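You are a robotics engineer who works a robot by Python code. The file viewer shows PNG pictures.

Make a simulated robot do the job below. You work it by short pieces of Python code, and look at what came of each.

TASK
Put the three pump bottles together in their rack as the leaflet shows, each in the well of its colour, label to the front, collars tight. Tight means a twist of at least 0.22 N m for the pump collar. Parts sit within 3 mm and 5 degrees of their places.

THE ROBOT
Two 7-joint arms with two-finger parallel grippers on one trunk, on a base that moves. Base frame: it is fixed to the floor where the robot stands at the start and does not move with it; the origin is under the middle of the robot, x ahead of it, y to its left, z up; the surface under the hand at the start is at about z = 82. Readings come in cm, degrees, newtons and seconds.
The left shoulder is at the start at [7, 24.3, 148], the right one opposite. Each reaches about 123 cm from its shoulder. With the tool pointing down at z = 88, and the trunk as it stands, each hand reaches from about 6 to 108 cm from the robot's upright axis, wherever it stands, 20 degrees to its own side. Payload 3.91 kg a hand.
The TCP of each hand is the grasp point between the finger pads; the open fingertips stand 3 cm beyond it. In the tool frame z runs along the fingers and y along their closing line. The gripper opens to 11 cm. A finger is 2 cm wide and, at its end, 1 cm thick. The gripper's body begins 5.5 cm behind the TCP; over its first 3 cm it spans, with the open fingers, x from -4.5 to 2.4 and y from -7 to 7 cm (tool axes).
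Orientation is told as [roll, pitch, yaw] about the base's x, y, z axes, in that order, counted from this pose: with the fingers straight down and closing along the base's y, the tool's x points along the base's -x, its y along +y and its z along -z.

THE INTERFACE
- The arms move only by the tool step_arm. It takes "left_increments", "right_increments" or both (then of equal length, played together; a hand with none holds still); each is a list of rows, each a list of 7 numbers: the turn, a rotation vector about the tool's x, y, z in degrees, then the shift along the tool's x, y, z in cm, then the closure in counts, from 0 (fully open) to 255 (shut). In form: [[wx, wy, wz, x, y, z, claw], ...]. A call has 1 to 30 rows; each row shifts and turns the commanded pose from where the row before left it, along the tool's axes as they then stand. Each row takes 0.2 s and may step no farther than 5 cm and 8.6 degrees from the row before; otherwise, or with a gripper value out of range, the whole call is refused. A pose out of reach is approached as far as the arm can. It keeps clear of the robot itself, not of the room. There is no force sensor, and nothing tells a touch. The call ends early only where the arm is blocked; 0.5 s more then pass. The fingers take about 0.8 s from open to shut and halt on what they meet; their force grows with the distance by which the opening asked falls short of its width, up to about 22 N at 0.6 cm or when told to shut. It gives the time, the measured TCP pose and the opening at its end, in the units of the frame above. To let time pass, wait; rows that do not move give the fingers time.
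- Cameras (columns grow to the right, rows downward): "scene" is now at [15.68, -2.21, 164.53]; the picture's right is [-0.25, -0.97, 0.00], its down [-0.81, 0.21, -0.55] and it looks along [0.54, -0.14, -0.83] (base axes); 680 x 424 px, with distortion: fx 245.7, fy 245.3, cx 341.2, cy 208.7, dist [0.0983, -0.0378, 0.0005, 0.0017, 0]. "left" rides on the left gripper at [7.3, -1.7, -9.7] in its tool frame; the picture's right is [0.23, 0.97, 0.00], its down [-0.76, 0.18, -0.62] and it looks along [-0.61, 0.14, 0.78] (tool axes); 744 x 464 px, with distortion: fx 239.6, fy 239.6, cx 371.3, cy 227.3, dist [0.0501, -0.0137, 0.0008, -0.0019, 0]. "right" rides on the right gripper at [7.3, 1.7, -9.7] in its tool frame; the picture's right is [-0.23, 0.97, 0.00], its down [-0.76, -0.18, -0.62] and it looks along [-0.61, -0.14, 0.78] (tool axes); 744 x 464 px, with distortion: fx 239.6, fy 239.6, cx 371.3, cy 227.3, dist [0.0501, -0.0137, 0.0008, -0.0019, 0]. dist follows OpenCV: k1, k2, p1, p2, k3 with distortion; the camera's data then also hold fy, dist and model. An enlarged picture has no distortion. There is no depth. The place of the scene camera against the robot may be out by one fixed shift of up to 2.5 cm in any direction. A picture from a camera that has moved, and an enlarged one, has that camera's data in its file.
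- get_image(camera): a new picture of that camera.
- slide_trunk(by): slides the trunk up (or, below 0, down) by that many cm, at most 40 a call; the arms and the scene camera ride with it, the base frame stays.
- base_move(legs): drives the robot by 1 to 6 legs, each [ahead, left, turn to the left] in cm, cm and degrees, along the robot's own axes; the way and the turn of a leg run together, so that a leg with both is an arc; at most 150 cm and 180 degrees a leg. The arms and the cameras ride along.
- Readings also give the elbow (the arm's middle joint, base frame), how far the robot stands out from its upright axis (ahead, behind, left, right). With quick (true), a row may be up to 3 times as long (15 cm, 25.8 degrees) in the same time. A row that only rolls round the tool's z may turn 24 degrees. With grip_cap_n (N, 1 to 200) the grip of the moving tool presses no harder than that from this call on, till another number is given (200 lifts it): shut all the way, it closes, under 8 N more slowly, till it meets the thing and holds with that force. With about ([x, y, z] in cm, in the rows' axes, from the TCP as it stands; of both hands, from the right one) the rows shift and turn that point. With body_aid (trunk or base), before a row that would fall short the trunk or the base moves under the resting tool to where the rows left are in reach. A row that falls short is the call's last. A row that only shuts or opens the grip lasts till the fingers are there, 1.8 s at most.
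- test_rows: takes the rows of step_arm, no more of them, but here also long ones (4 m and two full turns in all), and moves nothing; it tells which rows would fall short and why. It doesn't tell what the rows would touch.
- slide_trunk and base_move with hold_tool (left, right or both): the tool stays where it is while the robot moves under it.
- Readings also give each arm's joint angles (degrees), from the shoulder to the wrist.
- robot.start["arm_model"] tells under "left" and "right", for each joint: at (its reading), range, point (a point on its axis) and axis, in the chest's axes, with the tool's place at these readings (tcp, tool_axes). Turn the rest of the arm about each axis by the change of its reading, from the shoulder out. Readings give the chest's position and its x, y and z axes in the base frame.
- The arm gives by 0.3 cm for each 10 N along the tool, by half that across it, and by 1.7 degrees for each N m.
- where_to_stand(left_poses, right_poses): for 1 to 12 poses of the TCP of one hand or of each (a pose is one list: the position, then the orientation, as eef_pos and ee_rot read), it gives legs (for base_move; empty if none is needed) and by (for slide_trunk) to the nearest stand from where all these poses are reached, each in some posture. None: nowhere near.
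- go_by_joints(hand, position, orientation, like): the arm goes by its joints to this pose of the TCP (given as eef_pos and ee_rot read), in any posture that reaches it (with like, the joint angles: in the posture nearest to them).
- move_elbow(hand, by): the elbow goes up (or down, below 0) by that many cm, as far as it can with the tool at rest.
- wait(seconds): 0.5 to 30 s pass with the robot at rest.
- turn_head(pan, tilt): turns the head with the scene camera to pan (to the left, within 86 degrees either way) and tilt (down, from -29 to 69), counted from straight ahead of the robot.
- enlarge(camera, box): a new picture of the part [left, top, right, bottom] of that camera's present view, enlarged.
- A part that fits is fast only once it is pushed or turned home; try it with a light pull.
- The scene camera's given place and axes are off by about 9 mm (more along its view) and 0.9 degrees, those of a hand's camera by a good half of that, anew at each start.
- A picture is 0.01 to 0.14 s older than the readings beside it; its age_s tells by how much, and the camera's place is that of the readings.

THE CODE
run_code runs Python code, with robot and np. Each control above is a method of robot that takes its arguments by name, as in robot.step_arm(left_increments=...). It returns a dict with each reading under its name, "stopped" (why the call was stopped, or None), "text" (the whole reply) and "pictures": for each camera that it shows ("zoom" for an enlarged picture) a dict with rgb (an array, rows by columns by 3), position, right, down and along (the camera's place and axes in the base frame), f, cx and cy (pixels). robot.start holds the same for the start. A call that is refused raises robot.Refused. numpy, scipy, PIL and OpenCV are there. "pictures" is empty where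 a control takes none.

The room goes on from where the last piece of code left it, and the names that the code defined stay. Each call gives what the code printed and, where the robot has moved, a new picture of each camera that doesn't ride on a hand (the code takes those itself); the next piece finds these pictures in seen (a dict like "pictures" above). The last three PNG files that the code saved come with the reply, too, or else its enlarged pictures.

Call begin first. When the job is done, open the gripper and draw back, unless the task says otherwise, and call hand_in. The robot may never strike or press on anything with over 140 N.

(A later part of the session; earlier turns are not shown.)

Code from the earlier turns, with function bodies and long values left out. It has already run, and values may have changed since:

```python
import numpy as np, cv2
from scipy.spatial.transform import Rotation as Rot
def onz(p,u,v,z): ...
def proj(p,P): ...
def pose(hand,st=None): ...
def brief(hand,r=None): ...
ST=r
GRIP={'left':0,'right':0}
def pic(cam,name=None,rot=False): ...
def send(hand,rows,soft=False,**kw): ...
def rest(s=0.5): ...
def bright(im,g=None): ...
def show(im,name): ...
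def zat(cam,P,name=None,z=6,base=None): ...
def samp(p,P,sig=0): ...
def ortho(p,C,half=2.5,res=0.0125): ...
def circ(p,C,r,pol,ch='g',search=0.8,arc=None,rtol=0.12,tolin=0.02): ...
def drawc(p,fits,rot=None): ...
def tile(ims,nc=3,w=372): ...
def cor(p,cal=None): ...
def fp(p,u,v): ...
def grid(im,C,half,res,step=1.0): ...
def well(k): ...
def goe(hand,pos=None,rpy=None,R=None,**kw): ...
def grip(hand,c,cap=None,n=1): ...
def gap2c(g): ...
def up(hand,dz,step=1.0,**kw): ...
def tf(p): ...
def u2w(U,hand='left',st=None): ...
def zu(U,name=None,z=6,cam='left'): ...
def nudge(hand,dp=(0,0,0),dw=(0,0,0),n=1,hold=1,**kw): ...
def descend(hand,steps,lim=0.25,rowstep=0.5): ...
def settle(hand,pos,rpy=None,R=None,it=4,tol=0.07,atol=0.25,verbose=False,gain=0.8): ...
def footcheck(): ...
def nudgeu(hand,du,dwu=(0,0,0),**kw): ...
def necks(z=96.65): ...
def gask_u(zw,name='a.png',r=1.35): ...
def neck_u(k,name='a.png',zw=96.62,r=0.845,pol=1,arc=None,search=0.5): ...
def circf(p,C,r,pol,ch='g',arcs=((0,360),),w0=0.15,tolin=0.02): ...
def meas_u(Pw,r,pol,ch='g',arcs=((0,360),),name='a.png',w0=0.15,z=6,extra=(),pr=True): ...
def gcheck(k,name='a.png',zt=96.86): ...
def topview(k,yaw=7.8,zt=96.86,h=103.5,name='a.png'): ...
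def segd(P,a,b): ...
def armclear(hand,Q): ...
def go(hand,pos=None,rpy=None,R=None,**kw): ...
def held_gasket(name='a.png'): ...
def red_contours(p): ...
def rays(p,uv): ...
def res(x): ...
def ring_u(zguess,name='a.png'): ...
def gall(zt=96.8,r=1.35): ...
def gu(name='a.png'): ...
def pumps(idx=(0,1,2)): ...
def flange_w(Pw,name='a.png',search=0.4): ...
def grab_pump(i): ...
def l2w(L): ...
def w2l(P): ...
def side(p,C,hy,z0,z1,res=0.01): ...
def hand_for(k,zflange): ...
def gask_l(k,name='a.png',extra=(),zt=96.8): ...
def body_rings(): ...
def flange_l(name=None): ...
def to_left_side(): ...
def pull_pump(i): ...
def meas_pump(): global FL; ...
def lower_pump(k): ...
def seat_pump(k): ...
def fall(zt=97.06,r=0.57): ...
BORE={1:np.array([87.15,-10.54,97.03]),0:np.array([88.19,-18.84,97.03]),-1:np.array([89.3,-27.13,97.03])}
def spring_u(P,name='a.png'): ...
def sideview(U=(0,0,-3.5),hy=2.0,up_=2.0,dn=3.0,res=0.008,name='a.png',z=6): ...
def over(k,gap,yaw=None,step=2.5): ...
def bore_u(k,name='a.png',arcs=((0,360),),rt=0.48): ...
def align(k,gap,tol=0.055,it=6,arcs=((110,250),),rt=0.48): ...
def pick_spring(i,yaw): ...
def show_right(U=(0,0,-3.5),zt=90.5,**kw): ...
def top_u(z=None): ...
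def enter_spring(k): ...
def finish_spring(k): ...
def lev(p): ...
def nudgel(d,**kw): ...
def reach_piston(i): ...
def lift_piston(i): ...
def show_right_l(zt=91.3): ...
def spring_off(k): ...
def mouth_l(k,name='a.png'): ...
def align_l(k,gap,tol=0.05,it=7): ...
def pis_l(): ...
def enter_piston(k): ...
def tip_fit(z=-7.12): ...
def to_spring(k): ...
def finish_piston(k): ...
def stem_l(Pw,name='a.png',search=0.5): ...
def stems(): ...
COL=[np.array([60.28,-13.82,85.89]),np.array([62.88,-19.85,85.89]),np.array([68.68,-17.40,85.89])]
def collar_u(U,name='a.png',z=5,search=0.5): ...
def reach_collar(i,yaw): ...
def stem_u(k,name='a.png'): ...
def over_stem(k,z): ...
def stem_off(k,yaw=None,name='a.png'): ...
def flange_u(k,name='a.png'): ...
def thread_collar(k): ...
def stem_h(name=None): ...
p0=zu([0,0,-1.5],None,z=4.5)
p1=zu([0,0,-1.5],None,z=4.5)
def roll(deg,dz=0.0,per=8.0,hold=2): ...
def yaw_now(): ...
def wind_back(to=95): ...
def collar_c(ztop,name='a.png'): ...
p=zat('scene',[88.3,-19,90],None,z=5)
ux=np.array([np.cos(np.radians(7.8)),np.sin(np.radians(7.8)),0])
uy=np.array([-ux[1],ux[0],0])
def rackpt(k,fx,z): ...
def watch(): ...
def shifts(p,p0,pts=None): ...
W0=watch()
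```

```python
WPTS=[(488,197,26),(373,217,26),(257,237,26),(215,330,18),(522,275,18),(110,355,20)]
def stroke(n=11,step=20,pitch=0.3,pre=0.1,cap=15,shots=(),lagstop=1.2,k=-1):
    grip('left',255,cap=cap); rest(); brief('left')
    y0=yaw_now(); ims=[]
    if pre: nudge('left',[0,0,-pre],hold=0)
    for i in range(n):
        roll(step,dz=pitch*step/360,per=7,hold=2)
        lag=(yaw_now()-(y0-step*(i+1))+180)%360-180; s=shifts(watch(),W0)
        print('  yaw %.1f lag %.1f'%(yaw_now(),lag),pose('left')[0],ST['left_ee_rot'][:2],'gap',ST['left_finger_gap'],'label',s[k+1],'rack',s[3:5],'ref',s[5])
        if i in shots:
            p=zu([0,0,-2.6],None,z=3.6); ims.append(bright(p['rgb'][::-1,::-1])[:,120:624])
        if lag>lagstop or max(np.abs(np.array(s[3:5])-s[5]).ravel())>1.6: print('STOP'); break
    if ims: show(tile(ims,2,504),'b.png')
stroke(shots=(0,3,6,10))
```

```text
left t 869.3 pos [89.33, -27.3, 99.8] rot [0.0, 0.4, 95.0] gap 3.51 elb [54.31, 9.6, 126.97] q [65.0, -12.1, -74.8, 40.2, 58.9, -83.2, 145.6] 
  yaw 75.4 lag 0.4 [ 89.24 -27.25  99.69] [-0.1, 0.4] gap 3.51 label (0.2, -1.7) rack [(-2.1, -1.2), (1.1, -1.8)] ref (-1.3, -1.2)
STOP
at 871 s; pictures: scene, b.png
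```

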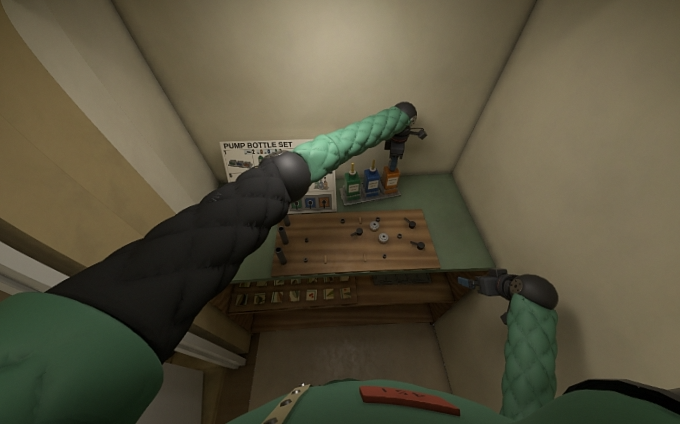

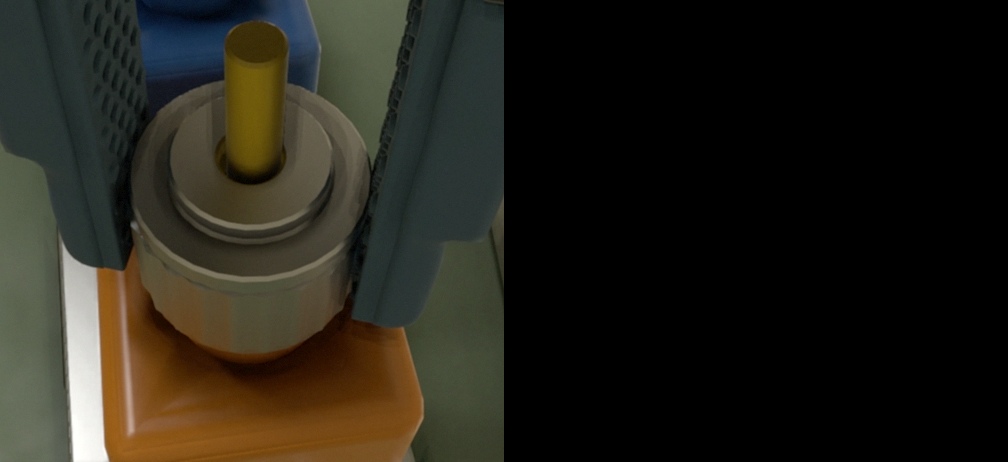

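```python
W1=watch()
for w in (W0,W1): print(w['f'],w['cx'],w['cy'],w['position'],w['along'],w['rgb'].shape)
full=pic('scene'); uv=proj(full,np.array([87.5,-19,88])); print(uv)
def warp_to(p,p0):
    K=lambda q:np.array([[q['f'],0,q['cx']],[0,q['f'],q['cy']],[0,0,1.]]); Rm=lambda q:np.array([q['right'],q['down'],q['along']],float)
    H=K(p0)@Rm(p0)@Rm(p).T@np.linalg.inv(K(p)); q=dict(p0); q['rgb']=cv2.warpPerspective(p['rgb'],H,p0['rgb'].shape[1::-1],flags=cv2.INTER_CUBIC); return q
print(shifts(warp_to(W1,W0),W0))
```

```text
1469.8 182.6 361.5 [ 15.91  -1.38 165.06] [ 0.61 -0.05 -0.79] (423, 680, 3)
1480.0 181.4 359.4 [ 15.84  -1.35 165.2 ] [ 0.61 -0.05 -0.79] (423, 680, 3)
[[367.94 183.97]]
[(-0.6, 0.9), (0.1, 0.4), (0.3, 0.4), (0.7, 0.0), (-0.0, 0.1), (0.6, 0.0)]
at 871 s; pictures: 2072_zoom.png
```

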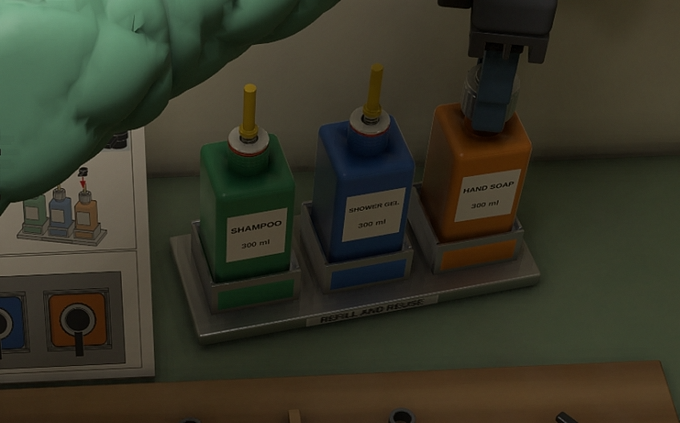

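```python
WBOX=[311,149,424,219]
def watch():
    p=robot.enlarge(camera='scene',box=WBOX)['pictures']['zoom']; return p
W0=watch(); print(W0['f'],W0['cx'],W0['cy'],W0['rgb'].shape)
stroke(n=10,pre=0,shots=(0,3,6,9))
```

```text
1491.5 183.1 360.6 (423, 680, 3)
left t 871.6 pos [89.24, -27.25, 99.69] rot [-0.1, 0.4, 75.4] gap 3.51 elb [54.78, 9.55, 127.52] q [65.7, -11.9, -77.0, 40.0, 61.2, -82.2, 126.4] 
  yaw 55.2 lag -0.2 [ 89.24 -27.25  99.67] [-0.2, 0.2] gap 3.51 label (-0.0, 0.0) rack [(0.1, 0.0), (0.1, 0.0)] ref (0.1, -0.0)
  yaw 35.2 lag -0.2 [ 89.39 -27.2   99.61] [-0.2, 0.5] gap 3.51 label (0.1, -0.9) rack [(-1.2, -0.2), (-1.3, -0.1)] ref (-0.0, -0.3)
  yaw 15.0 lag -0.4 [ 89.35 -27.18  99.59] [-0.2, 0.0] gap 3.51 label (0.2, -0.6) rack [(-0.9, -0.1), (-0.9, -0.1)] ref (-0.0, -0.2)
  yaw -4.9 lag -0.3 [ 89.34 -27.16  99.57] [-0.3, 0.0] gap 3.51 label (1.1, -3.8) rack [(-0.4, -3.2), (0.5, -3.0)] ref (0.0, -3.2)
  yaw -24.7 lag -0.1 [ 89.18 -27.31  99.61] [-0.2, -0.3] gap 3.51 label (1.1, -3.9) rack [(-0.7, -3.2), (-0.2, -3.2)] ref (-0.1, -3.2)
  yaw -44.7 lag -0.1 [ 89.17 -27.31  99.58] [-0.1, -0.4] gap 3.51 label (0.8, -1.9) rack [(1.2, -1.8), (1.4, -1.7)] ref (0.1, -1.6)
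  yaw -64.8 lag -0.2 [ 89.19 -27.34  99.57] [-0.1, -0.2] gap 3.51 label (1.0, -1.9) rack [(1.3, -1.8), (1.4, -1.7)] ref (0.1, -1.6)
  yaw -84.7 lag -0.1 [ 89.29 -27.33  99.65] [-0.1, -0.5] gap 3.51 label (-0.3, 2.8) rack [(-0.7, 2.8), (-1.3, 2.9)] ref (0.4, 2.7)
STOP
at 880 s; pictures: scene, b.png
```

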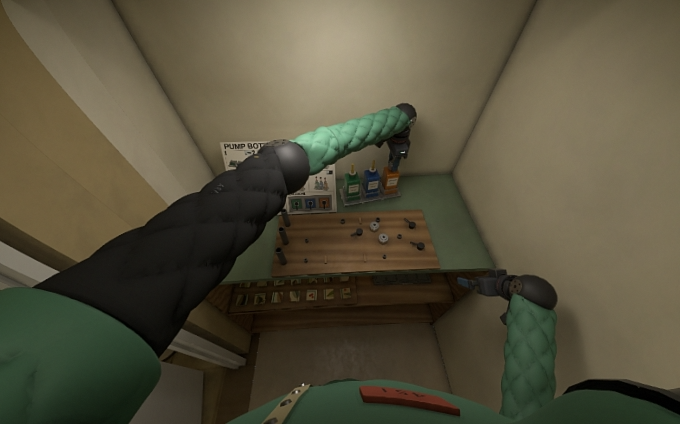

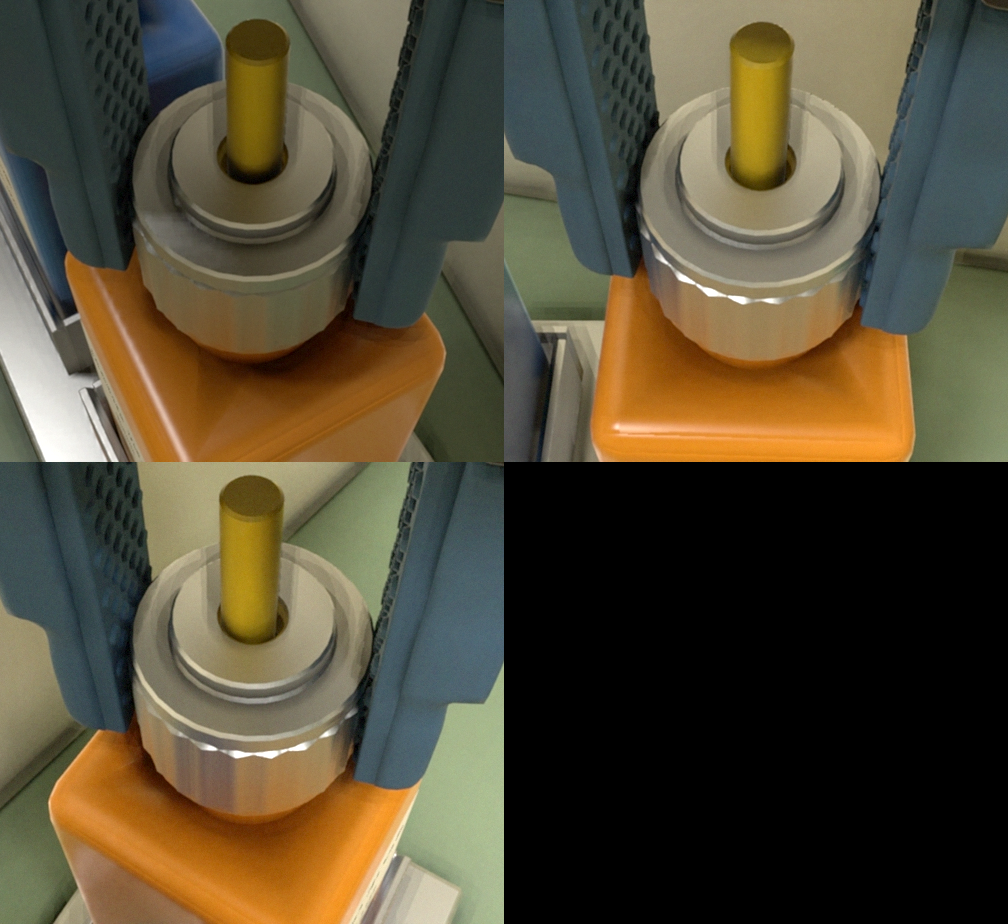

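```python
WPTS[5]=(75,325,26)
roll(40,dz=0.033,per=7); rest(); brief('left')
p=zu([-0.8,0,-2.4],None,z=6); T=tf(p); show(bright(p['rgb'][::-1,::-1]),'a.png')
def unroll(T,C,r,z0,z1,a0=110,a1=250,da=0.2,dz=0.008):
    A,Z=np.meshgrid(np.radians(np.arange(a0,a1,da)),np.arange(z1,z0,-dz))
    return samp(T,np.stack([C[0]+r*np.cos(A),C[1]+r*np.sin(A),Z],-1))
im=unroll(T,[0,0],1.85,-4.0,-0.6); show(bright(im),'b.png')
```

```text
left t 882.6 pos [89.25, -27.31, 99.6] rot [0.3, -0.1, -124.9] gap 3.51 elb [56.16, 10.22, 130.27] q [70.2, -11.4, -88.6, 40.0, 73.2, -78.0, -72.0]
at 883 s; pictures: scene, a.png, b.png
```

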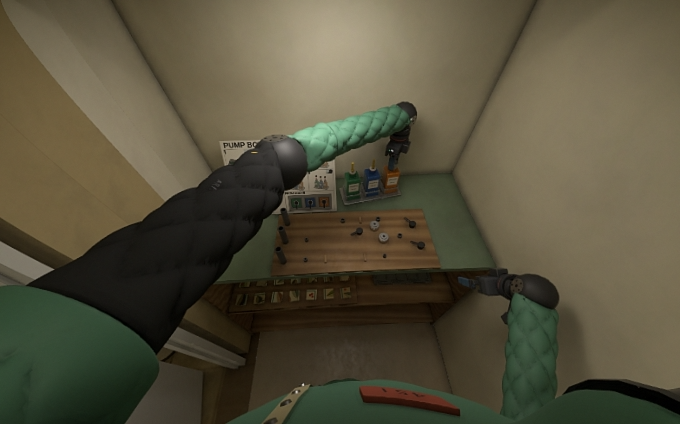

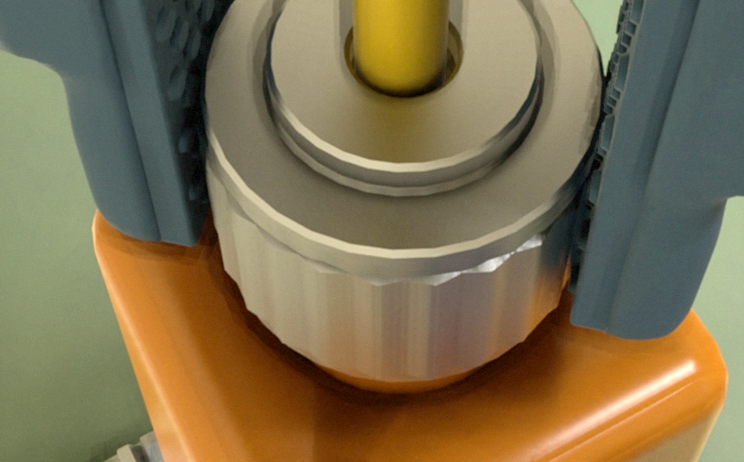

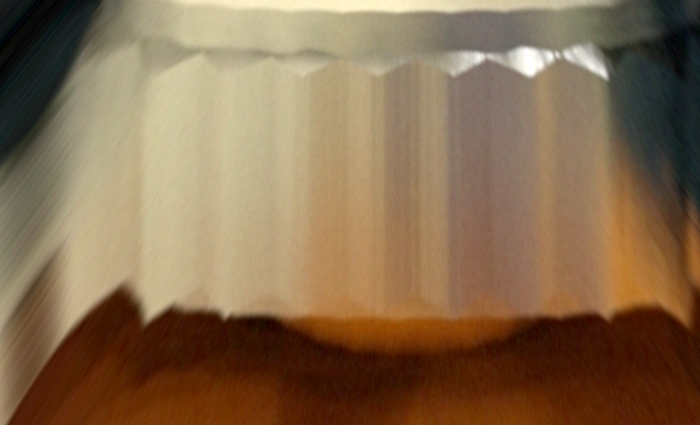

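```python
def knurl_strip(zt,C=(0,0)):
    p=zu([-0.8,0,zt-1.9],None,z=6); T=tf(p)
    a=unroll(T,C,1.85,zt-0.85,zt-0.3,a0=125,a1=235,da=0.16,dz=0.014); b=unroll(T,C,1.85,zt-2.85,zt-2.45,a0=125,a1=235,da=0.16,dz=0.014)
    return np.vstack([a,b,np.zeros((3,a.shape[1],3),a.dtype)])
def regrip(ztop,to=95,zu_=-0.5,k=-1):
    grip('left',gap2c(4.8)); rest()
    wind_back(to)
    f=collar_c(ztop,None)
    dz=(ztop-zu_)-pose('left')[0][2]
    e=f['c'][:2] if f['inl']>0.5 else np.zeros(2)
    nudgeu('left',[0.7*e[0]*(abs(e[0])>0.06),0.7*e[1]*(abs(e[1])>0.06),dz*(abs(dz)>0.08)]); rest()
    return collar_c(ztop,'a.png')
def stroke(n=11,step=20,pitch=0.3,pre=0.1,cap=15,lagstop=1.5,k=-1,zt=-0.5):
    grip('left',255,cap=cap); rest(); brief('left')
    y0=yaw_now(); ims=[knurl_strip(zt)]
    if pre: nudge('left',[0,0,-pre],hold=0)
    for i in range(n):
        roll(step,dz=pitch*step/360,per=7,hold=2)
        lag=(yaw_now()-(y0-step*(i+1))+180)%360-180; s=np.array(shifts(watch(),W0)); s=np.round(s-s[5],1)
        print('  yaw %.1f lag %.1f'%(yaw_now(),lag),pose('left')[0],ST['left_ee_rot'][:2],'gap',ST['left_finger_gap'],'label',s[k+1],'rack',s[3],s[4])
        ims.append(knurl_strip(zt))
        if lag>lagstop or np.abs(s[3:5]).max()>4: print('STOP'); break
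    show(bright(np.vstack(ims)),'b.png')
f=regrip(99.05)
stroke()
```

```text
collar [-0.02 -0.02 -0.28] 0.79 free r 1.189 [-0.01 -0.01 -0.28] 0.67 world [ 89.28 -27.17  99.05]
collar [-0.12 -0.05 -0.44] 0.69 free r 1.180 [-0.13 -0.05 -0.44] 0.67 world [ 89.27 -27.28  99.05]
left t 890.9 pos [89.21, -27.21, 99.47] rot [0.0, 0.4, 94.9] gap 3.53 elb [54.55, 9.34, 126.84] q [65.0, -12.0, -75.2, 40.2, 59.2, -82.9, 145.7] 
  yaw 74.9 lag 0.0 [ 89.2  -27.19  99.5 ] [0.0, 0.3] gap 3.53 label [ 0.2 -0.2] rack [0.4 0. ] [ 0.3 -0.1]
  yaw 54.8 lag -0.1 [ 89.17 -27.24  99.49] [-0.2, 0.0] gap 3.53 label [ 0.7 -0.1] rack [ 0.6 -0.1] [0.3 0. ]
  yaw 34.9 lag 0.0 [ 89.19 -27.21  99.46] [-0.2, 0.1] gap 3.53 label [-0.1  0.1] rack [-1.   0.1] [-1.2  0.1]
  yaw 15.0 lag 0.1 [ 89.25 -27.19  99.32] [-0.2, 0.1] gap 3.53 label [-0.1  0.2] rack [-0.9  0.1] [-1.2  0.1]
  yaw -4.9 lag 0.2 [ 89.25 -27.19  99.3 ] [-0.4, -0.1] gap 3.53 label [-0.2  0.3] rack [-0.7  0.2] [-0.9  0.2]
  yaw -25.1 lag 0.0 [ 89.26 -27.21  99.28] [-0.3, -0.1] gap 3.53 label [-0.1  0.2] rack [-0.7  0.1] [-1.   0.1]
  yaw -45.1 lag 0.0 [ 89.35 -27.25  99.4 ] [-0.2, -0.2] gap 3.53 label [ 1.  -0.4] rack [-0.1  0. ] [0.4 0. ]
  yaw -65.2 lag -0.1 [ 89.33 -27.28  99.39] [-0.1, -0.4] gap 3.53 label [ 1.1 -0.2] rack [0. 0.] [0.6 0.1]
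  yaw -85.2 lag -0.1 [ 89.34 -27.24  99.36] [-0.2, -0.4] gap 3.53 label [-0.3 -0.3] rack [ 1.9 -0.4] [ 1.  -0.4]
  yaw -105.3 lag -0.2 [ 89.21 -27.17  99.29] [0.0, -0.3] gap 3.53 label [-0.8  0.3] rack [ 2.1 -0.4] [-1.9  0.4]
  yaw -125.3 lag -0.2 [ 89.21 -27.2   99.27] [0.1, -0.3] gap 3.53 label [-0.1 -0.1] rack [ 0.9 -0.1] [0.9 0. ]
at 904 s; pictures: scene, a.png, b.png
```

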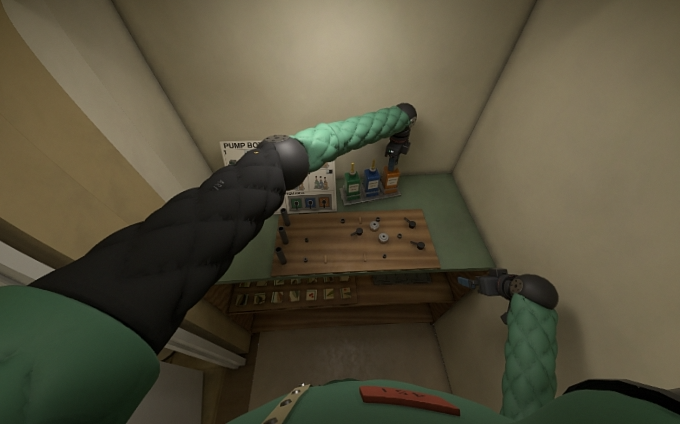

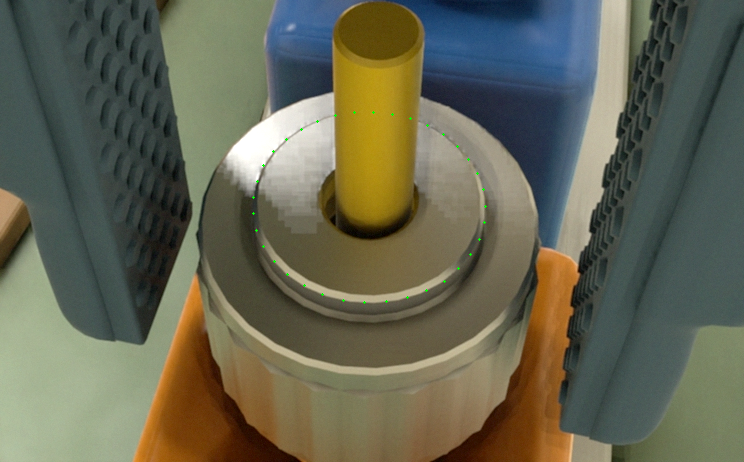

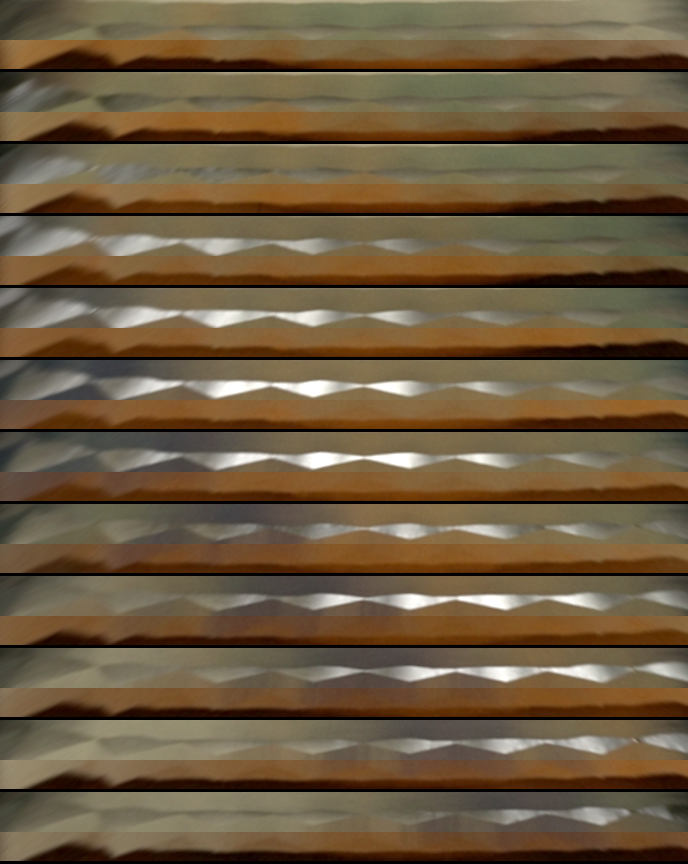

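```python
f=regrip(98.87)
stroke()
```

```text
collar [-0.03  0.05 -0.2 ] 0.64 free r 1.181 [-0.04  0.05 -0.2 ] 0.70 world [ 89.16 -27.3   98.87]
collar [-0.12  0.06 -0.39] 0.65 free r 1.164 [-0.15  0.04 -0.39] 0.70 world [ 89.34 -27.35  98.87]
left t 911.9 pos [89.38, -27.26, 99.24] rot [0.0, 0.4, 95.0] gap 3.44 elb [54.73, 9.2, 127.04] q [65.4, -12.2, -76.3, 39.5, 60.5, -82.3, 145.5] 
  yaw 75.0 lag 0.0 [ 89.29 -27.2   99.3 ] [-0.1, 0.3] gap 3.44 label [ 0.  -0.2] rack [-1.1  0.2] [-1.4  0.3]
  yaw 55.2 lag 0.2 [ 89.28 -27.19  99.28] [-0.1, 0.3] gap 3.44 label [ 0.5 -0.1] rack [-0.6  0.2] [-0.2  0.2]
  yaw 35.0 lag 0.0 [ 89.28 -27.2   99.27] [-0.1, 0.2] gap 3.44 label [ 0.7 -0.6] rack [-0.3  0. ] [0.5 0.1]
  yaw 15.2 lag 0.2 [ 89.29 -27.21  99.25] [-0.2, 0.1] gap 3.44 label [ 0.6 -0.5] rack [1.1 0. ] [1.3 0. ]
  yaw -5.0 lag 0.0 [ 89.29 -27.18  99.36] [-0.3, 0.0] gap 3.44 label [ 0.5 -0.4] rack [0.9 0. ] [1.2 0.1]
  yaw -25.0 lag 0.0 [ 89.29 -27.18  99.34] [-0.4, -0.1] gap 3.44 label [ 1.  -0.6] rack [0.2 0.1] [0.8 0. ]
  yaw -45.1 lag -0.1 [ 89.31 -27.22  99.33] [-0.1, -0.4] gap 3.44 label [ 1.1 -0.6] rack [0.2 0.1] [0.8 0. ]
  yaw -65.0 lag 0.0 [ 89.21 -27.2   99.3 ] [-0.1, -0.2] gap 3.44 label [ 1.6 -0.6] rack [-0.4  0.1] [0.2 0.2]
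  yaw -84.9 lag 0.1 [ 89.25 -27.13  99.2 ] [-0.1, -0.6] gap 3.44 label [ 1.1 -0.2] rack [-0.3  0.1] [0.4 0.3]
  yaw -105.0 lag 0.0 [ 89.24 -27.16  99.18] [0.0, -0.3] gap 3.44 label [1.1 0. ] rack [0.3 0.1] [0.9 0.1]
  yaw -125.0 lag 0.0 [ 89.25 -27.13  99.16] [0.2, -0.3] gap 3.44 label [0.9 0. ] rack [ 0.5 -0.1] [1. 0.]
at 924 s; pictures: scene, a.png, b.png
```

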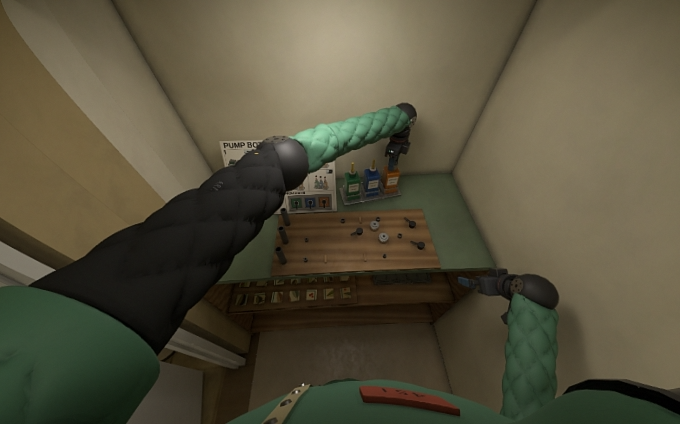

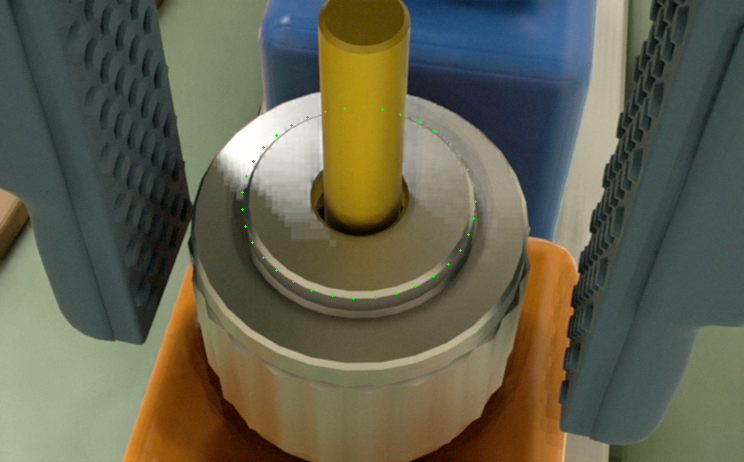

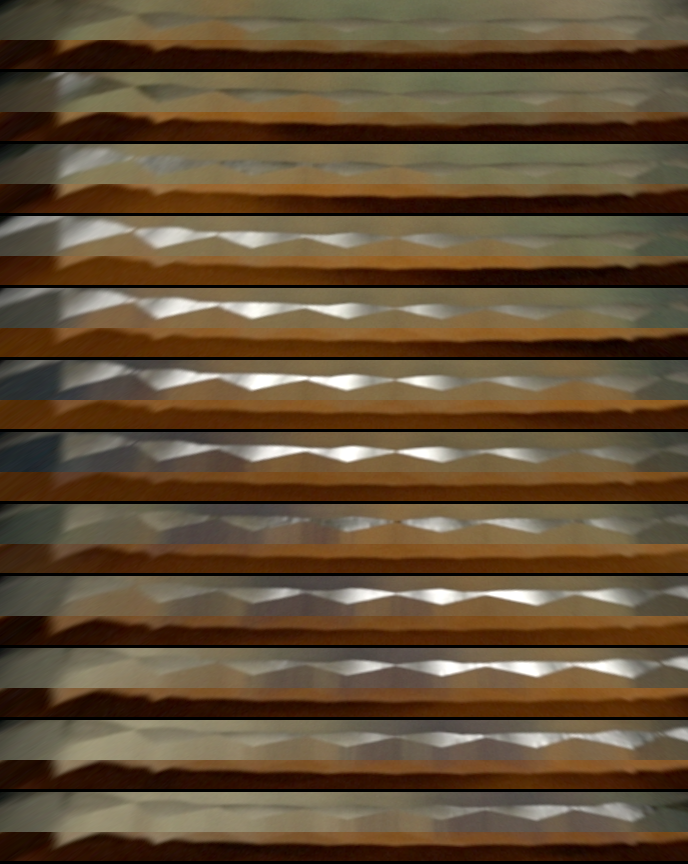

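```python
def protrusion(zt,name='c.png'):
    p=zu([0,0,zt+0.3],None,z=3.6); T=tf(p)
    f=circf(T,np.array([0,0,zt]),1.19,-1,'g',arcs=((60,300),),w0=0.2)
    im=side_u(T,f['c'],1.6,zt-1.0,zt+4.2)
    if name: show(im,name)
    return f
def side_u(T,C,hy,z0,z1,res=0.012):
    d=np.array(C,float)-T['position'];d[2]=0;d/=np.linalg.norm(d);e=np.array([-d[1],d[0],0])
    Z,Y=np.meshgrid(np.arange(z1,z0,-res),-np.arange(-hy,hy+res/2,res),indexing='ij')
    im=bright(samp(T,np.r_[C[0],C[1],0]+Y[...,None]*e+Z[...,None]*np.array([0,0,1.]))).copy()
    for z in np.arange(0,z1-C[2],0.5):
        i=int(round((z1-C[2]-z)/res));im[i:i+1,::4]=(255,0,0);cv2.putText(im,'%g'%z,(0,i-1),0,0.35,(255,0,0))
    return im
f=regrip(98.72); protrusion(f['c'][2])
stroke()
```

```text
collar [-0.04  0.07 -0.35] 0.78 free r 1.185 [-0.04  0.07 -0.35] 0.71 world [ 89.26 -27.24  98.72]
collar [-0.02 -0.06 -0.53] 0.76 free r 1.186 [-0.02 -0.05 -0.53] 0.68 world [ 89.24 -27.09  98.72]
left t 932.3 pos [89.21, -27.02, 99.24] rot [0.0, 0.2, 95.0] gap 3.53 elb [54.44, 9.37, 126.73] q [65.1, -12.2, -76.1, 39.5, 60.0, -82.3, 145.4] 
  yaw 75.0 lag 0.0 [ 89.23 -27.    99.22] [-0.1, 0.3] gap 3.53 label [-0.1  0.2] rack [ 0.4 -0. ] [ 0.4 -0. ]
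  yaw 54.7 lag -0.3 [ 89.18 -27.05  99.22] [-0.1, 0.1] gap 3.53 label [0.5 0.4] rack [-0.9  0.2] [-1.   0.2]
  yaw 34.8 lag -0.2 [ 89.24 -27.21  99.11] [-0.2, 0.1] gap 3.53 label [0.5 0.5] rack [-1.   0.3] [-0.9  0.3]
  yaw 14.8 lag -0.2 [ 89.26 -27.18  99.09] [-0.3, 0.1] gap 3.53 label [-0.2  0.7] rack [ 1.2 -0.2] [ 0.6 -0.2]
  yaw -5.2 lag -0.2 [ 89.25 -27.17  99.09] [-0.2, -0.1] gap 3.53 label [-0.5  0.8] rack [ 1.3 -0.2] [ 0.8 -0.2]
  yaw -25.1 lag -0.1 [ 89.19 -27.2   99.07] [-0.1, -0.3] gap 3.53 label [0.5 0.7] rack [ 1.2 -0.1] [ 1.6 -0.1]
  yaw -45.3 lag -0.3 [ 89.27 -27.15  99.15] [-0.2, -0.2] gap 3.53 label [-0.1  0.5] rack [ 1.  -0.2] [ 0.8 -0.2]
  yaw -65.5 lag -0.5 [ 89.3  -27.19  99.12] [-0.1, -0.4] gap 3.53 label [-0.1  0.2] rack [ 1.1 -0.2] [ 1.  -0.2]
  yaw -85.2 lag -0.2 [ 89.22 -27.26  98.86] [0.2, -0.6] gap 3.53 label [-0.6  0.3] rack [ 1.1 -0.2] [ 1.  -0.2]
  yaw -105.3 lag -0.3 [ 89.28 -27.11  98.99] [0.4, -0.5] gap 3.47 label [-0.5  0.3] rack [ 2.3 -0.4] [-1.3  0.4]
  yaw -125.0 lag 0.0 [ 89.24 -27.12  98.88] [0.2, -0.4] gap 3.48 label [-0.7  0. ] rack [ 2.3 -0.6] [ 1.3 -0.6]
at 945 s; pictures: scene, a.png, c.png, b.png
```

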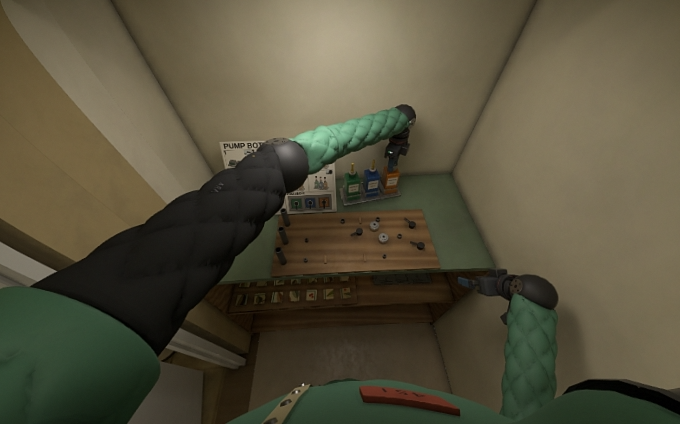

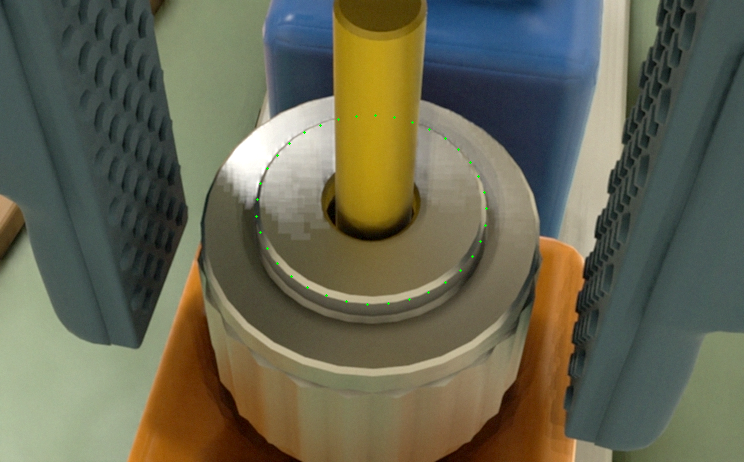

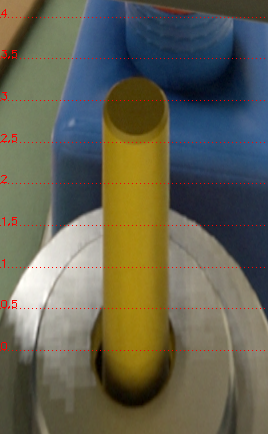

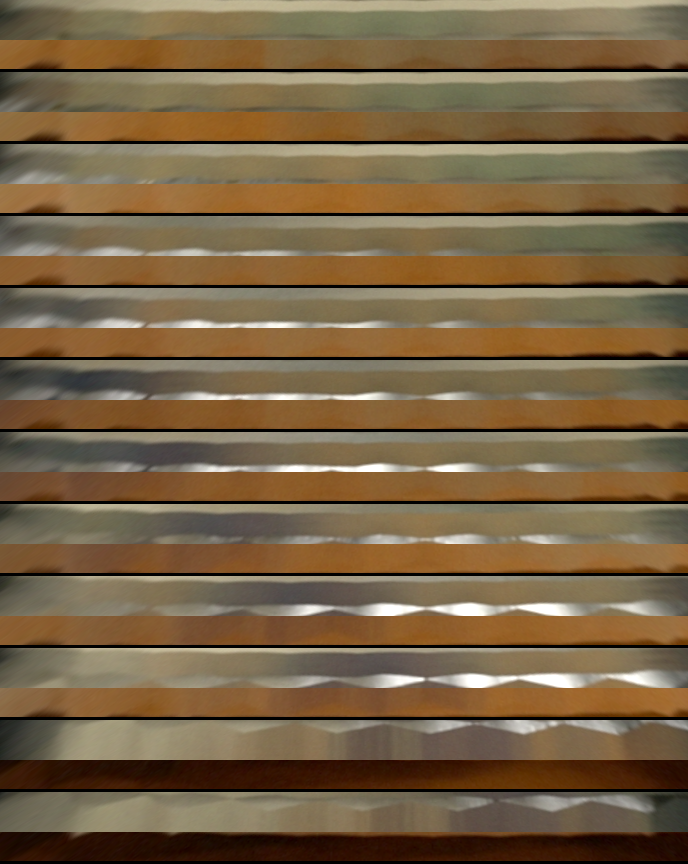

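```python
p=zu([0,0,-1.5],None,z=3.6); show(bright(p['rgb'][::-1,::-1]),'a.png')
f=collar_c(98.55,None)
protrusion(f['c'][2],'c.png')
p=zat('scene',[89.3,-27,94],None,z=8); show(bright(p['rgb']),'b.png')
brief('left')
```

```text
collar [ 0.   -0.03 -0.33] 0.57 free r 1.174 [-0.01 -0.01 -0.33] 0.60 world [ 89.21 -27.11  98.55]
left t 944.8 pos [89.24, -27.12, 98.88] rot [0.2, -0.4, -125.0] gap 3.48 elb [56.04, 9.94, 130.07] q [69.4, -11.7, -88.0, 39.1, 72.4, -77.7, -72.7]
at 945 s; pictures: a.png, c.png, b.png
```

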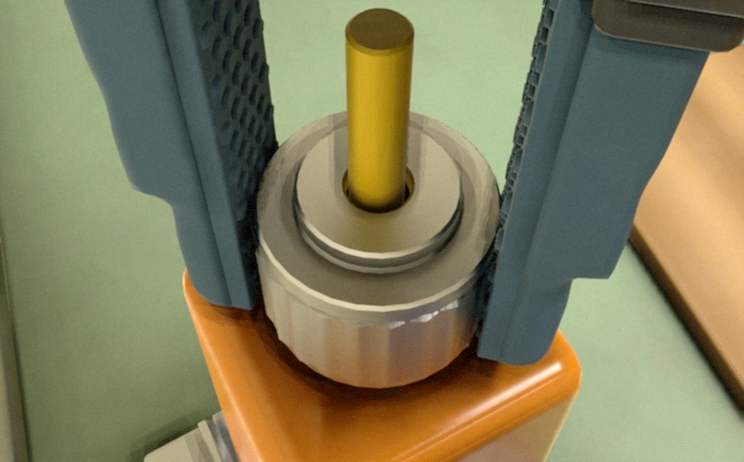

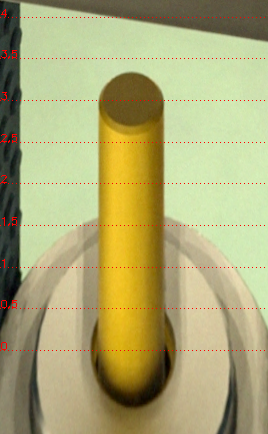

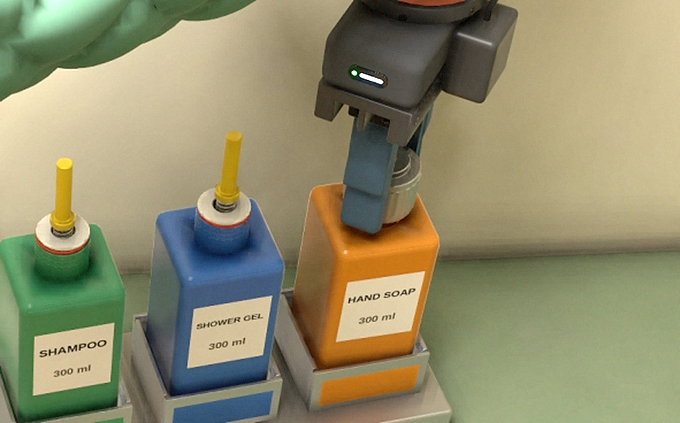

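```python
def knurl_strip(zt,C=(0,0)):
    p=zu([-0.8,0,zt-1.2],None,z=6); T=tf(p)
    a=unroll(T,C,1.85,zt-1.1,zt-0.35,a0=125,a1=235,da=0.16,dz=0.014)
    return np.vstack([a,np.zeros((3,a.shape[1],3),a.dtype)])
f=regrip(98.55,to=15)
stroke(n=8,step=4,pitch=0.3,pre=0.0,zt=-0.5)
```

```text
collar [ 0.07 -0.03 -0.22] 0.71 free r 1.195 [ 0.07 -0.03 -0.22] 0.63 world [ 89.29 -27.24  98.55]
collar [-0.05 -0.05 -0.43] 0.68 free r 1.187 [-0.05 -0.05 -0.43] 0.66 world [ 89.4  -27.25  98.55]
left t 951.8 pos [89.4, -27.21, 99.02] rot [-0.4, 0.0, 15.2] gap 3.53 elb [55.31, 9.65, 128.26] q [67.1, -11.7, -81.8, 39.5, 65.8, -79.9, 66.7] 
  yaw 11.3 lag 0.1 [ 89.47 -27.15  99.01] [-0.3, 0.0] gap 3.56 label [-0.9 -0.1] rack [ 0.6 -0.1] [ 0.4 -0.2]
  yaw 7.4 lag 0.2 [ 89.46 -27.18  98.99] [-0.3, 0.0] gap 3.53 label [-0.8 -0.2] rack [ 0.6 -0.1] [ 0.3 -0.2]
  yaw 3.1 lag -0.1 [ 89.43 -27.17  99.01] [-0.3, -0.1] gap 3.53 label [-0.8 -0.5] rack [ 0.8 -0.2] [ 0.4 -0.4]
  yaw -1.3 lag -0.5 [ 89.47 -27.14  99.01] [-0.2, 0.0] gap 3.47 label [-1.1 -0.2] rack [ 0.6 -0.1] [ 0.3 -0.2]
  yaw -4.6 lag 0.2 [ 89.38 -27.08  98.99] [-0.3, -0.1] gap 3.48 label [-1.  -0.2] rack [ 0.7 -0.2] [ 0.4 -0.4]
  yaw -8.7 lag 0.1 [ 89.37 -27.07  98.99] [-0.4, -0.4] gap 3.44 label [-1.5  0.2] rack [ 0.7 -0.2] [ 0.3 -0.3]
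  yaw -12.6 lag 0.2 [ 89.38 -27.09  99.  ] [-0.2, 0.0] gap 3.53 label [-1.  -0.1] rack [ 0.6 -0.2] [ 0.4 -0.2]
  yaw -16.9 lag -0.1 [ 89.34 -27.06  98.99] [-0.4, -0.1] gap 3.54 label [-0.3 -0.3] rack [0.4 0. ] [0.9 0. ]
at 958 s; pictures: scene, a.png, b.png
```

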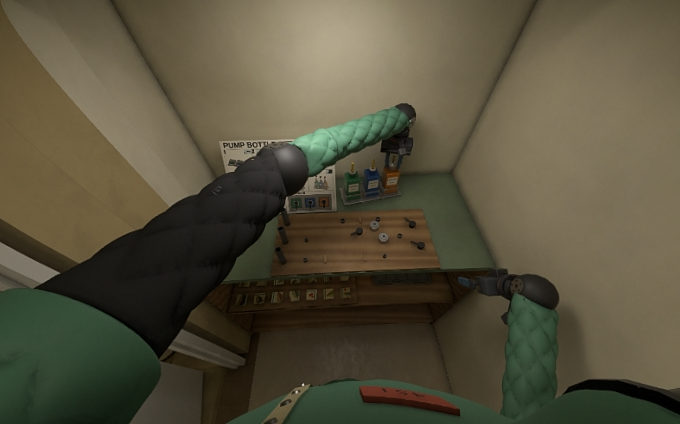

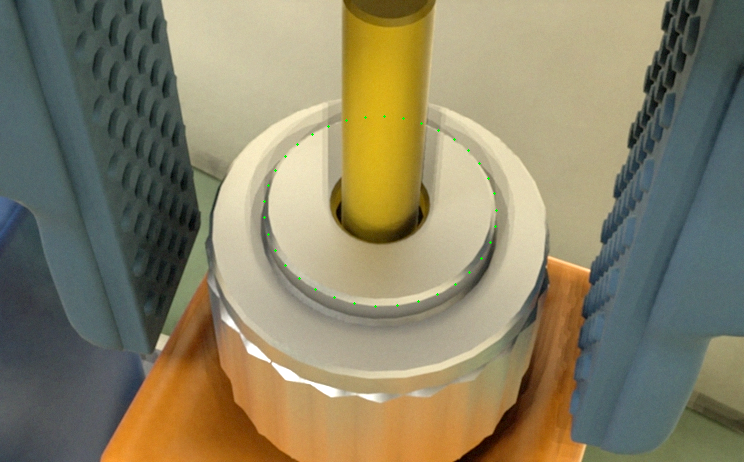

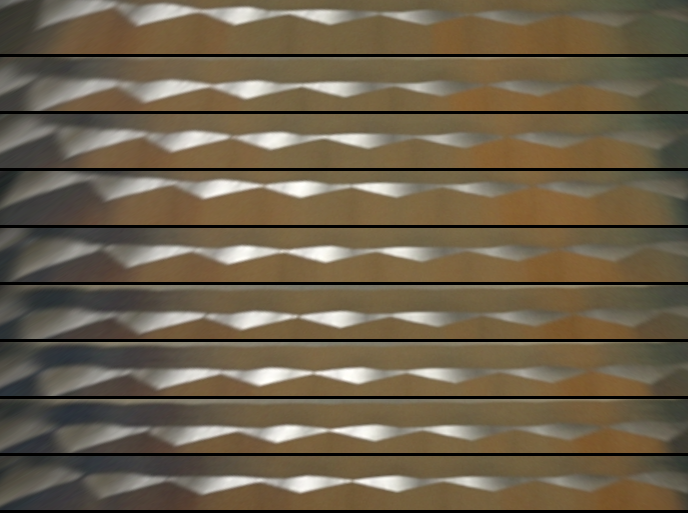

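```python
stroke(n=10,step=4,pitch=0.0,pre=0.0,zt=-0.5,cap=200)
def rel_rot(pa,pb):
    """small rigid motion of the hand camera between two full pictures, from far background points; returns rotation vector in base axes (deg)"""
    a=cv2.cvtColor(bright(pa['rgb']),cv2.COLOR_RGB2GRAY); b=cv2.cvtColor(bright(pb['rgb']),cv2.COLOR_RGB2GRAY)
    pts=cv2.goodFeaturesToTrack(a,400,0.01,6); q,st,_=cv2.calcOpticalFlowPyrLK(a,b,pts,None,winSize=(15,15),maxLevel=2)
    return pts[st[:,0]==1,0],q[st[:,0]==1,0]
PA=pic('left'); brief('left')
grip('left',gap2c(4.8)); rest(); PB=pic('left'); brief('left')
u,v=rel_rot(PA,PB); im=bright(PA['rgb']).copy()
for a,b in zip(u,v):
    if np.linalg.norm(b-a)<6: cv2.line(im,tuple(np.int32(a)),tuple(np.int32(a+8*(b-a))),(255,0,0),1); cv2.circle(im,tuple(np.int32(a)),1,(0,255,0),-1)
show(im[::-1,::-1],'a.png')
```

```text
left t 959.1 pos [89.33, -27.09, 98.99] rot [-0.3, 0.0, -16.7] gap 3.53 elb [55.68, 9.86, 128.6] q [68.2, -11.6, -84.4, 39.5, 68.6, -79.3, 35.1] 
  yaw -20.4 lag 0.3 [ 89.34 -27.06  99.  ] [-0.4, 0.0] gap 3.54 label [-0.2 -0.4] rack [0.3 0.1] [ 0.9 -0.1]
  yaw -24.5 lag 0.2 [ 89.33 -27.07  99.02] [-0.4, -0.3] gap 3.54 label [ 0.2 -0.7] rack [0.4 0. ] [ 1.1 -0.1]
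  yaw -28.5 lag 0.2 [ 89.33 -27.13  99.04] [-0.3, -0.1] gap 3.54 label [ 0.3 -0.6] rack [0.3 0. ] [0.9 0.1]
  yaw -32.4 lag 0.3 [ 89.31 -27.14  99.05] [-0.2, -0.1] gap 3.53 label [ 0.6 -0.6] rack [0.3 0. ] [ 1.  -0.1]
  yaw -36.7 lag 0.0 [ 89.28 -27.12  99.07] [-0.1, -0.2] gap 3.46 label [ 0.4 -0.6] rack [0.3 0. ] [1. 0.]
  yaw -40.9 lag -0.2 [ 89.34 -27.1   99.09] [-0.4, -0.2] gap 3.48 label [ 0.3 -1.1] rack [0.4 0. ] [ 1.1 -0.1]
  yaw -44.3 lag 0.4 [ 89.32 -27.13  99.09] [-0.3, -0.2] gap 3.44 label [ 0.3 -0.9] rack [0.2 0. ] [ 0.9 -0.1]
  yaw -48.5 lag 0.2 [ 89.28 -27.15  99.08] [0.1, -0.4] gap 3.48 label [-0.7 -0.1] rack [0.5 0. ] [ 0.3 -0.1]
  yaw -52.4 lag 0.3 [ 89.3  -27.07  99.02] [-0.2, -0.6] gap 3.49 label [-0.9 -0.5] rack [ 0.6 -0.2] [ 0.4 -0.3]
  yaw -56.7 lag 0.0 [ 89.3  -27.09  99.01] [-0.2, -0.4] gap 3.52 label [-0.8 -0.2] rack [ 0.8 -0.2] [ 0.4 -0.1]
left t 966.1 pos [89.3, -27.09, 99.01] rot [-0.2, -0.4, -56.7] gap 3.52 elb [55.63, 9.89, 129.28] q [68.5, -11.5, -85.6, 39.5, 69.8, -78.5, -4.5] 
left t 967.4 pos [89.29, -27.08, 98.97] rot [-0.2, -0.4, -57.2] gap 4.82 elb [55.83, 9.67, 129.33] q [68.5, -11.6, -85.7, 39.4, 69.8, -78.6, -5.2]
at 967 s; pictures: scene, b.png, a.png
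```

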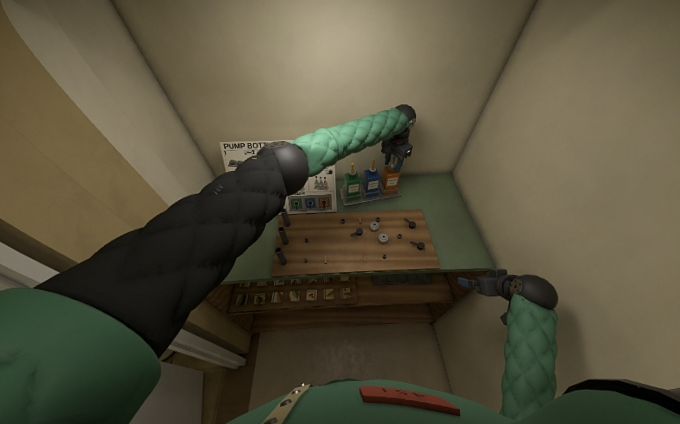

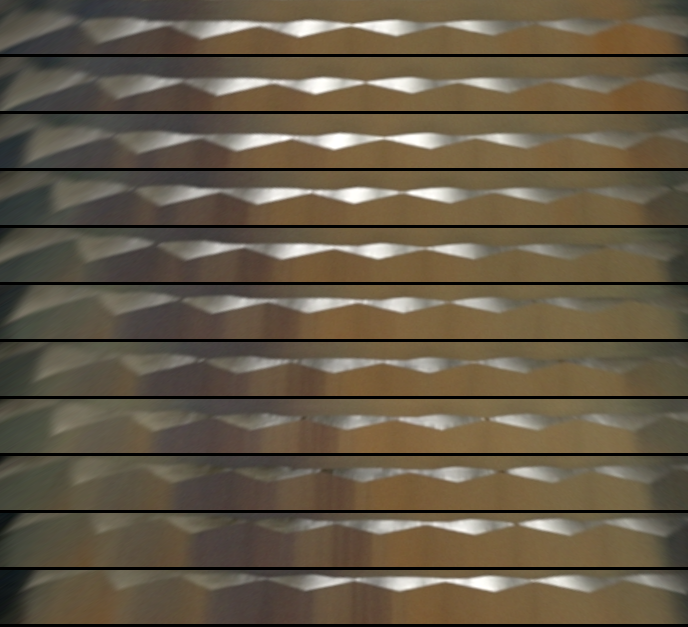

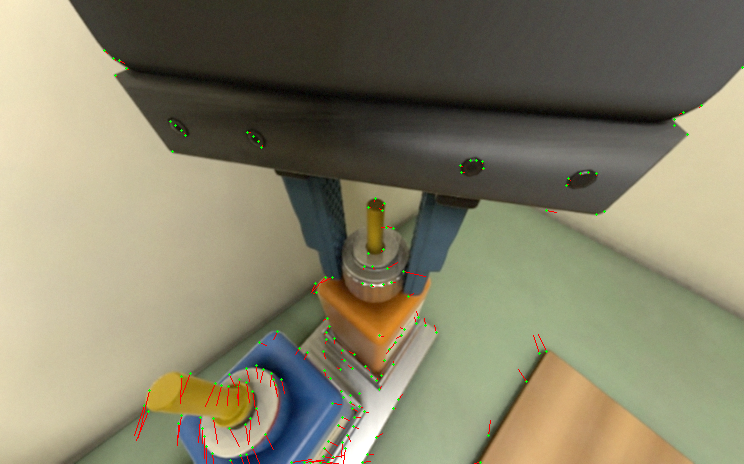

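```python
from scipy.optimize import least_squares
def springback(PA,PB,kk,name=None):
    u,v=rel_rot(PA,PB); A=cor(PA); P=[];V=[];hp,hR=pose('left'); im=bright(PA['rgb']).copy()
    for a,b in zip(u,v):
        if np.linalg.norm(b-a)>7 or a[1]>215: continue
        X=None
        # first hit among simple solids
        d=np.array(fp(A,a[0],a[1])) if False else None
        X0=np.array(onz(A,a[0],a[1],82.9)).ravel(); o=np.array(A['position']); dirn=X0-o
        ts=np.linspace(0.15,1,400); Q=o+ts[:,None]*dirn; hit=np.zeros(len(ts),bool); own=hit.copy()
        for k in(-1,0,1):
            r=Q-np.r_[BORE[k][:2],0]; fx=r@ux; fy=r@uy; rr=np.hypot(fx,fy)
            h=((np.abs(fx)<2.75)&(np.abs(fy)<2.75)&(Q[:,2]<94.7))|((rr<1.45)&(Q[:,2]<97.03))|((rr<0.45)&(Q[:,2]<101.6))|((np.abs(fx)<3.3)&(np.abs(fy)<3.3)&(Q[:,2]<86.7))
            hit|=h
            if k==kk: own|=h&(Q[:,2]>86.8)|((rr<3.6)&(Q[:,2]>94.7))
        hit|=own
        i=np.argmax(hit) if hit.any() else len(ts)-1
        if own[i] or Q[i,0]>97: continue
        P.append(Q[i]);V.append(b-a); cv2.line(im,tuple(np.int32(a)),tuple(np.int32(a+8*(b-a))),(255,0,0),1)
    P=np.array(P);V=np.array(V); uv0=proj(A,P)
    def res(x):
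        Rm=Rot.from_rotvec(np.radians(x[:3])).as_matrix(); Q=(P-hp-x[3:])@Rm+hp
        return np.r_[(proj(A,Q)-uv0-V).ravel(),x[:2]*0.5,x[3:]*2]
    s=least_squares(res,np.zeros(6),loss='soft_l1',f_scale=0.2); r=res(s.x)[:-5]
    if name: show(im[::-1,::-1],name)
    print('hand moved: rot',np.round(s.x[:3],2),'shift',np.round(s.x[3:],2),'n',len(P),'med res %.2f'%np.median(np.abs(r)),'-> twist ~%.2f Nm'%(-s.x[2]/1.7)); return s.x
x=springback(PA,PB,-1,'a.png')
```

```text
hand moved: rot [ 0.09  0.07 -0.61] shift [-0.01 -0.03 -0.03] n 93 med res 0.22 -> twist ~0.36 Nm
at 967 s; pictures: a.png
```

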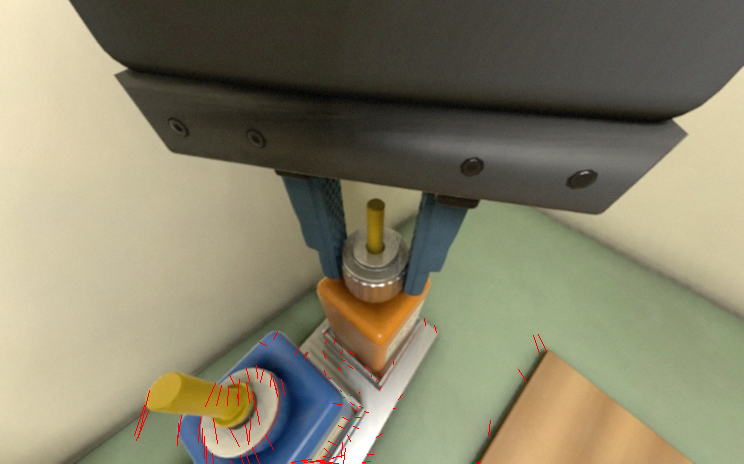

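```python
print(COL)
grip('left',gap2c(5.2),cap=15)
up('left',8.5); brief('left')
goe('left',[78,-23,108],[0,0,0],quiet=True)
goe('left',[66.5,-18.5,100],[0,0,0],quiet=True); rest(); brief('left')
p=pic('left'); im=ortho(p,np.array([66,-19,85.0]),half=9,res=0.025); show(grid(im,[66,-19,85.0],9,0.025,2),'a.png')
p=zat('scene',[88.3,-19,92],None,z=6); show(bright(p['rgb']),'b.png')
p=zat('scene',[83,3,92],None,z=6); show(bright(p['rgb']),'c.png')
```

```text
[array([ 60.32, -13.87,  85.89]), array([ 62.88, -19.85,  85.89]), array([ 68.68, -17.4 ,  85.89])]
left t 970.3 pos [89.16, -27.1, 107.46] rot [-0.2, -0.3, -57.2] gap 5.19 elb [57.85, 12.85, 132.9] q [73.2, -8.4, -84.2, 47.8, 72.1, -84.3, -1.1] 
left t 970.3 pos [89.16, -27.1, 107.46] rot [-0.2, -0.3, -57.2] gap 5.19 elb [57.85, 12.85, 132.9] q [73.2, -8.4, -84.2, 47.8, 72.1, -84.3, -1.1] 
left t 975.7 pos [66.42, -18.4, 100.24] rot [-0.2, -0.1, 0.1] gap 5.19 elb [54.31, 30.43, 121.77] q [60.6, 10.5, -85.6, 91.8, 60.8, -89.3, 80.2]
at 976 s; pictures: scene, a.png, b.png, c.png
```

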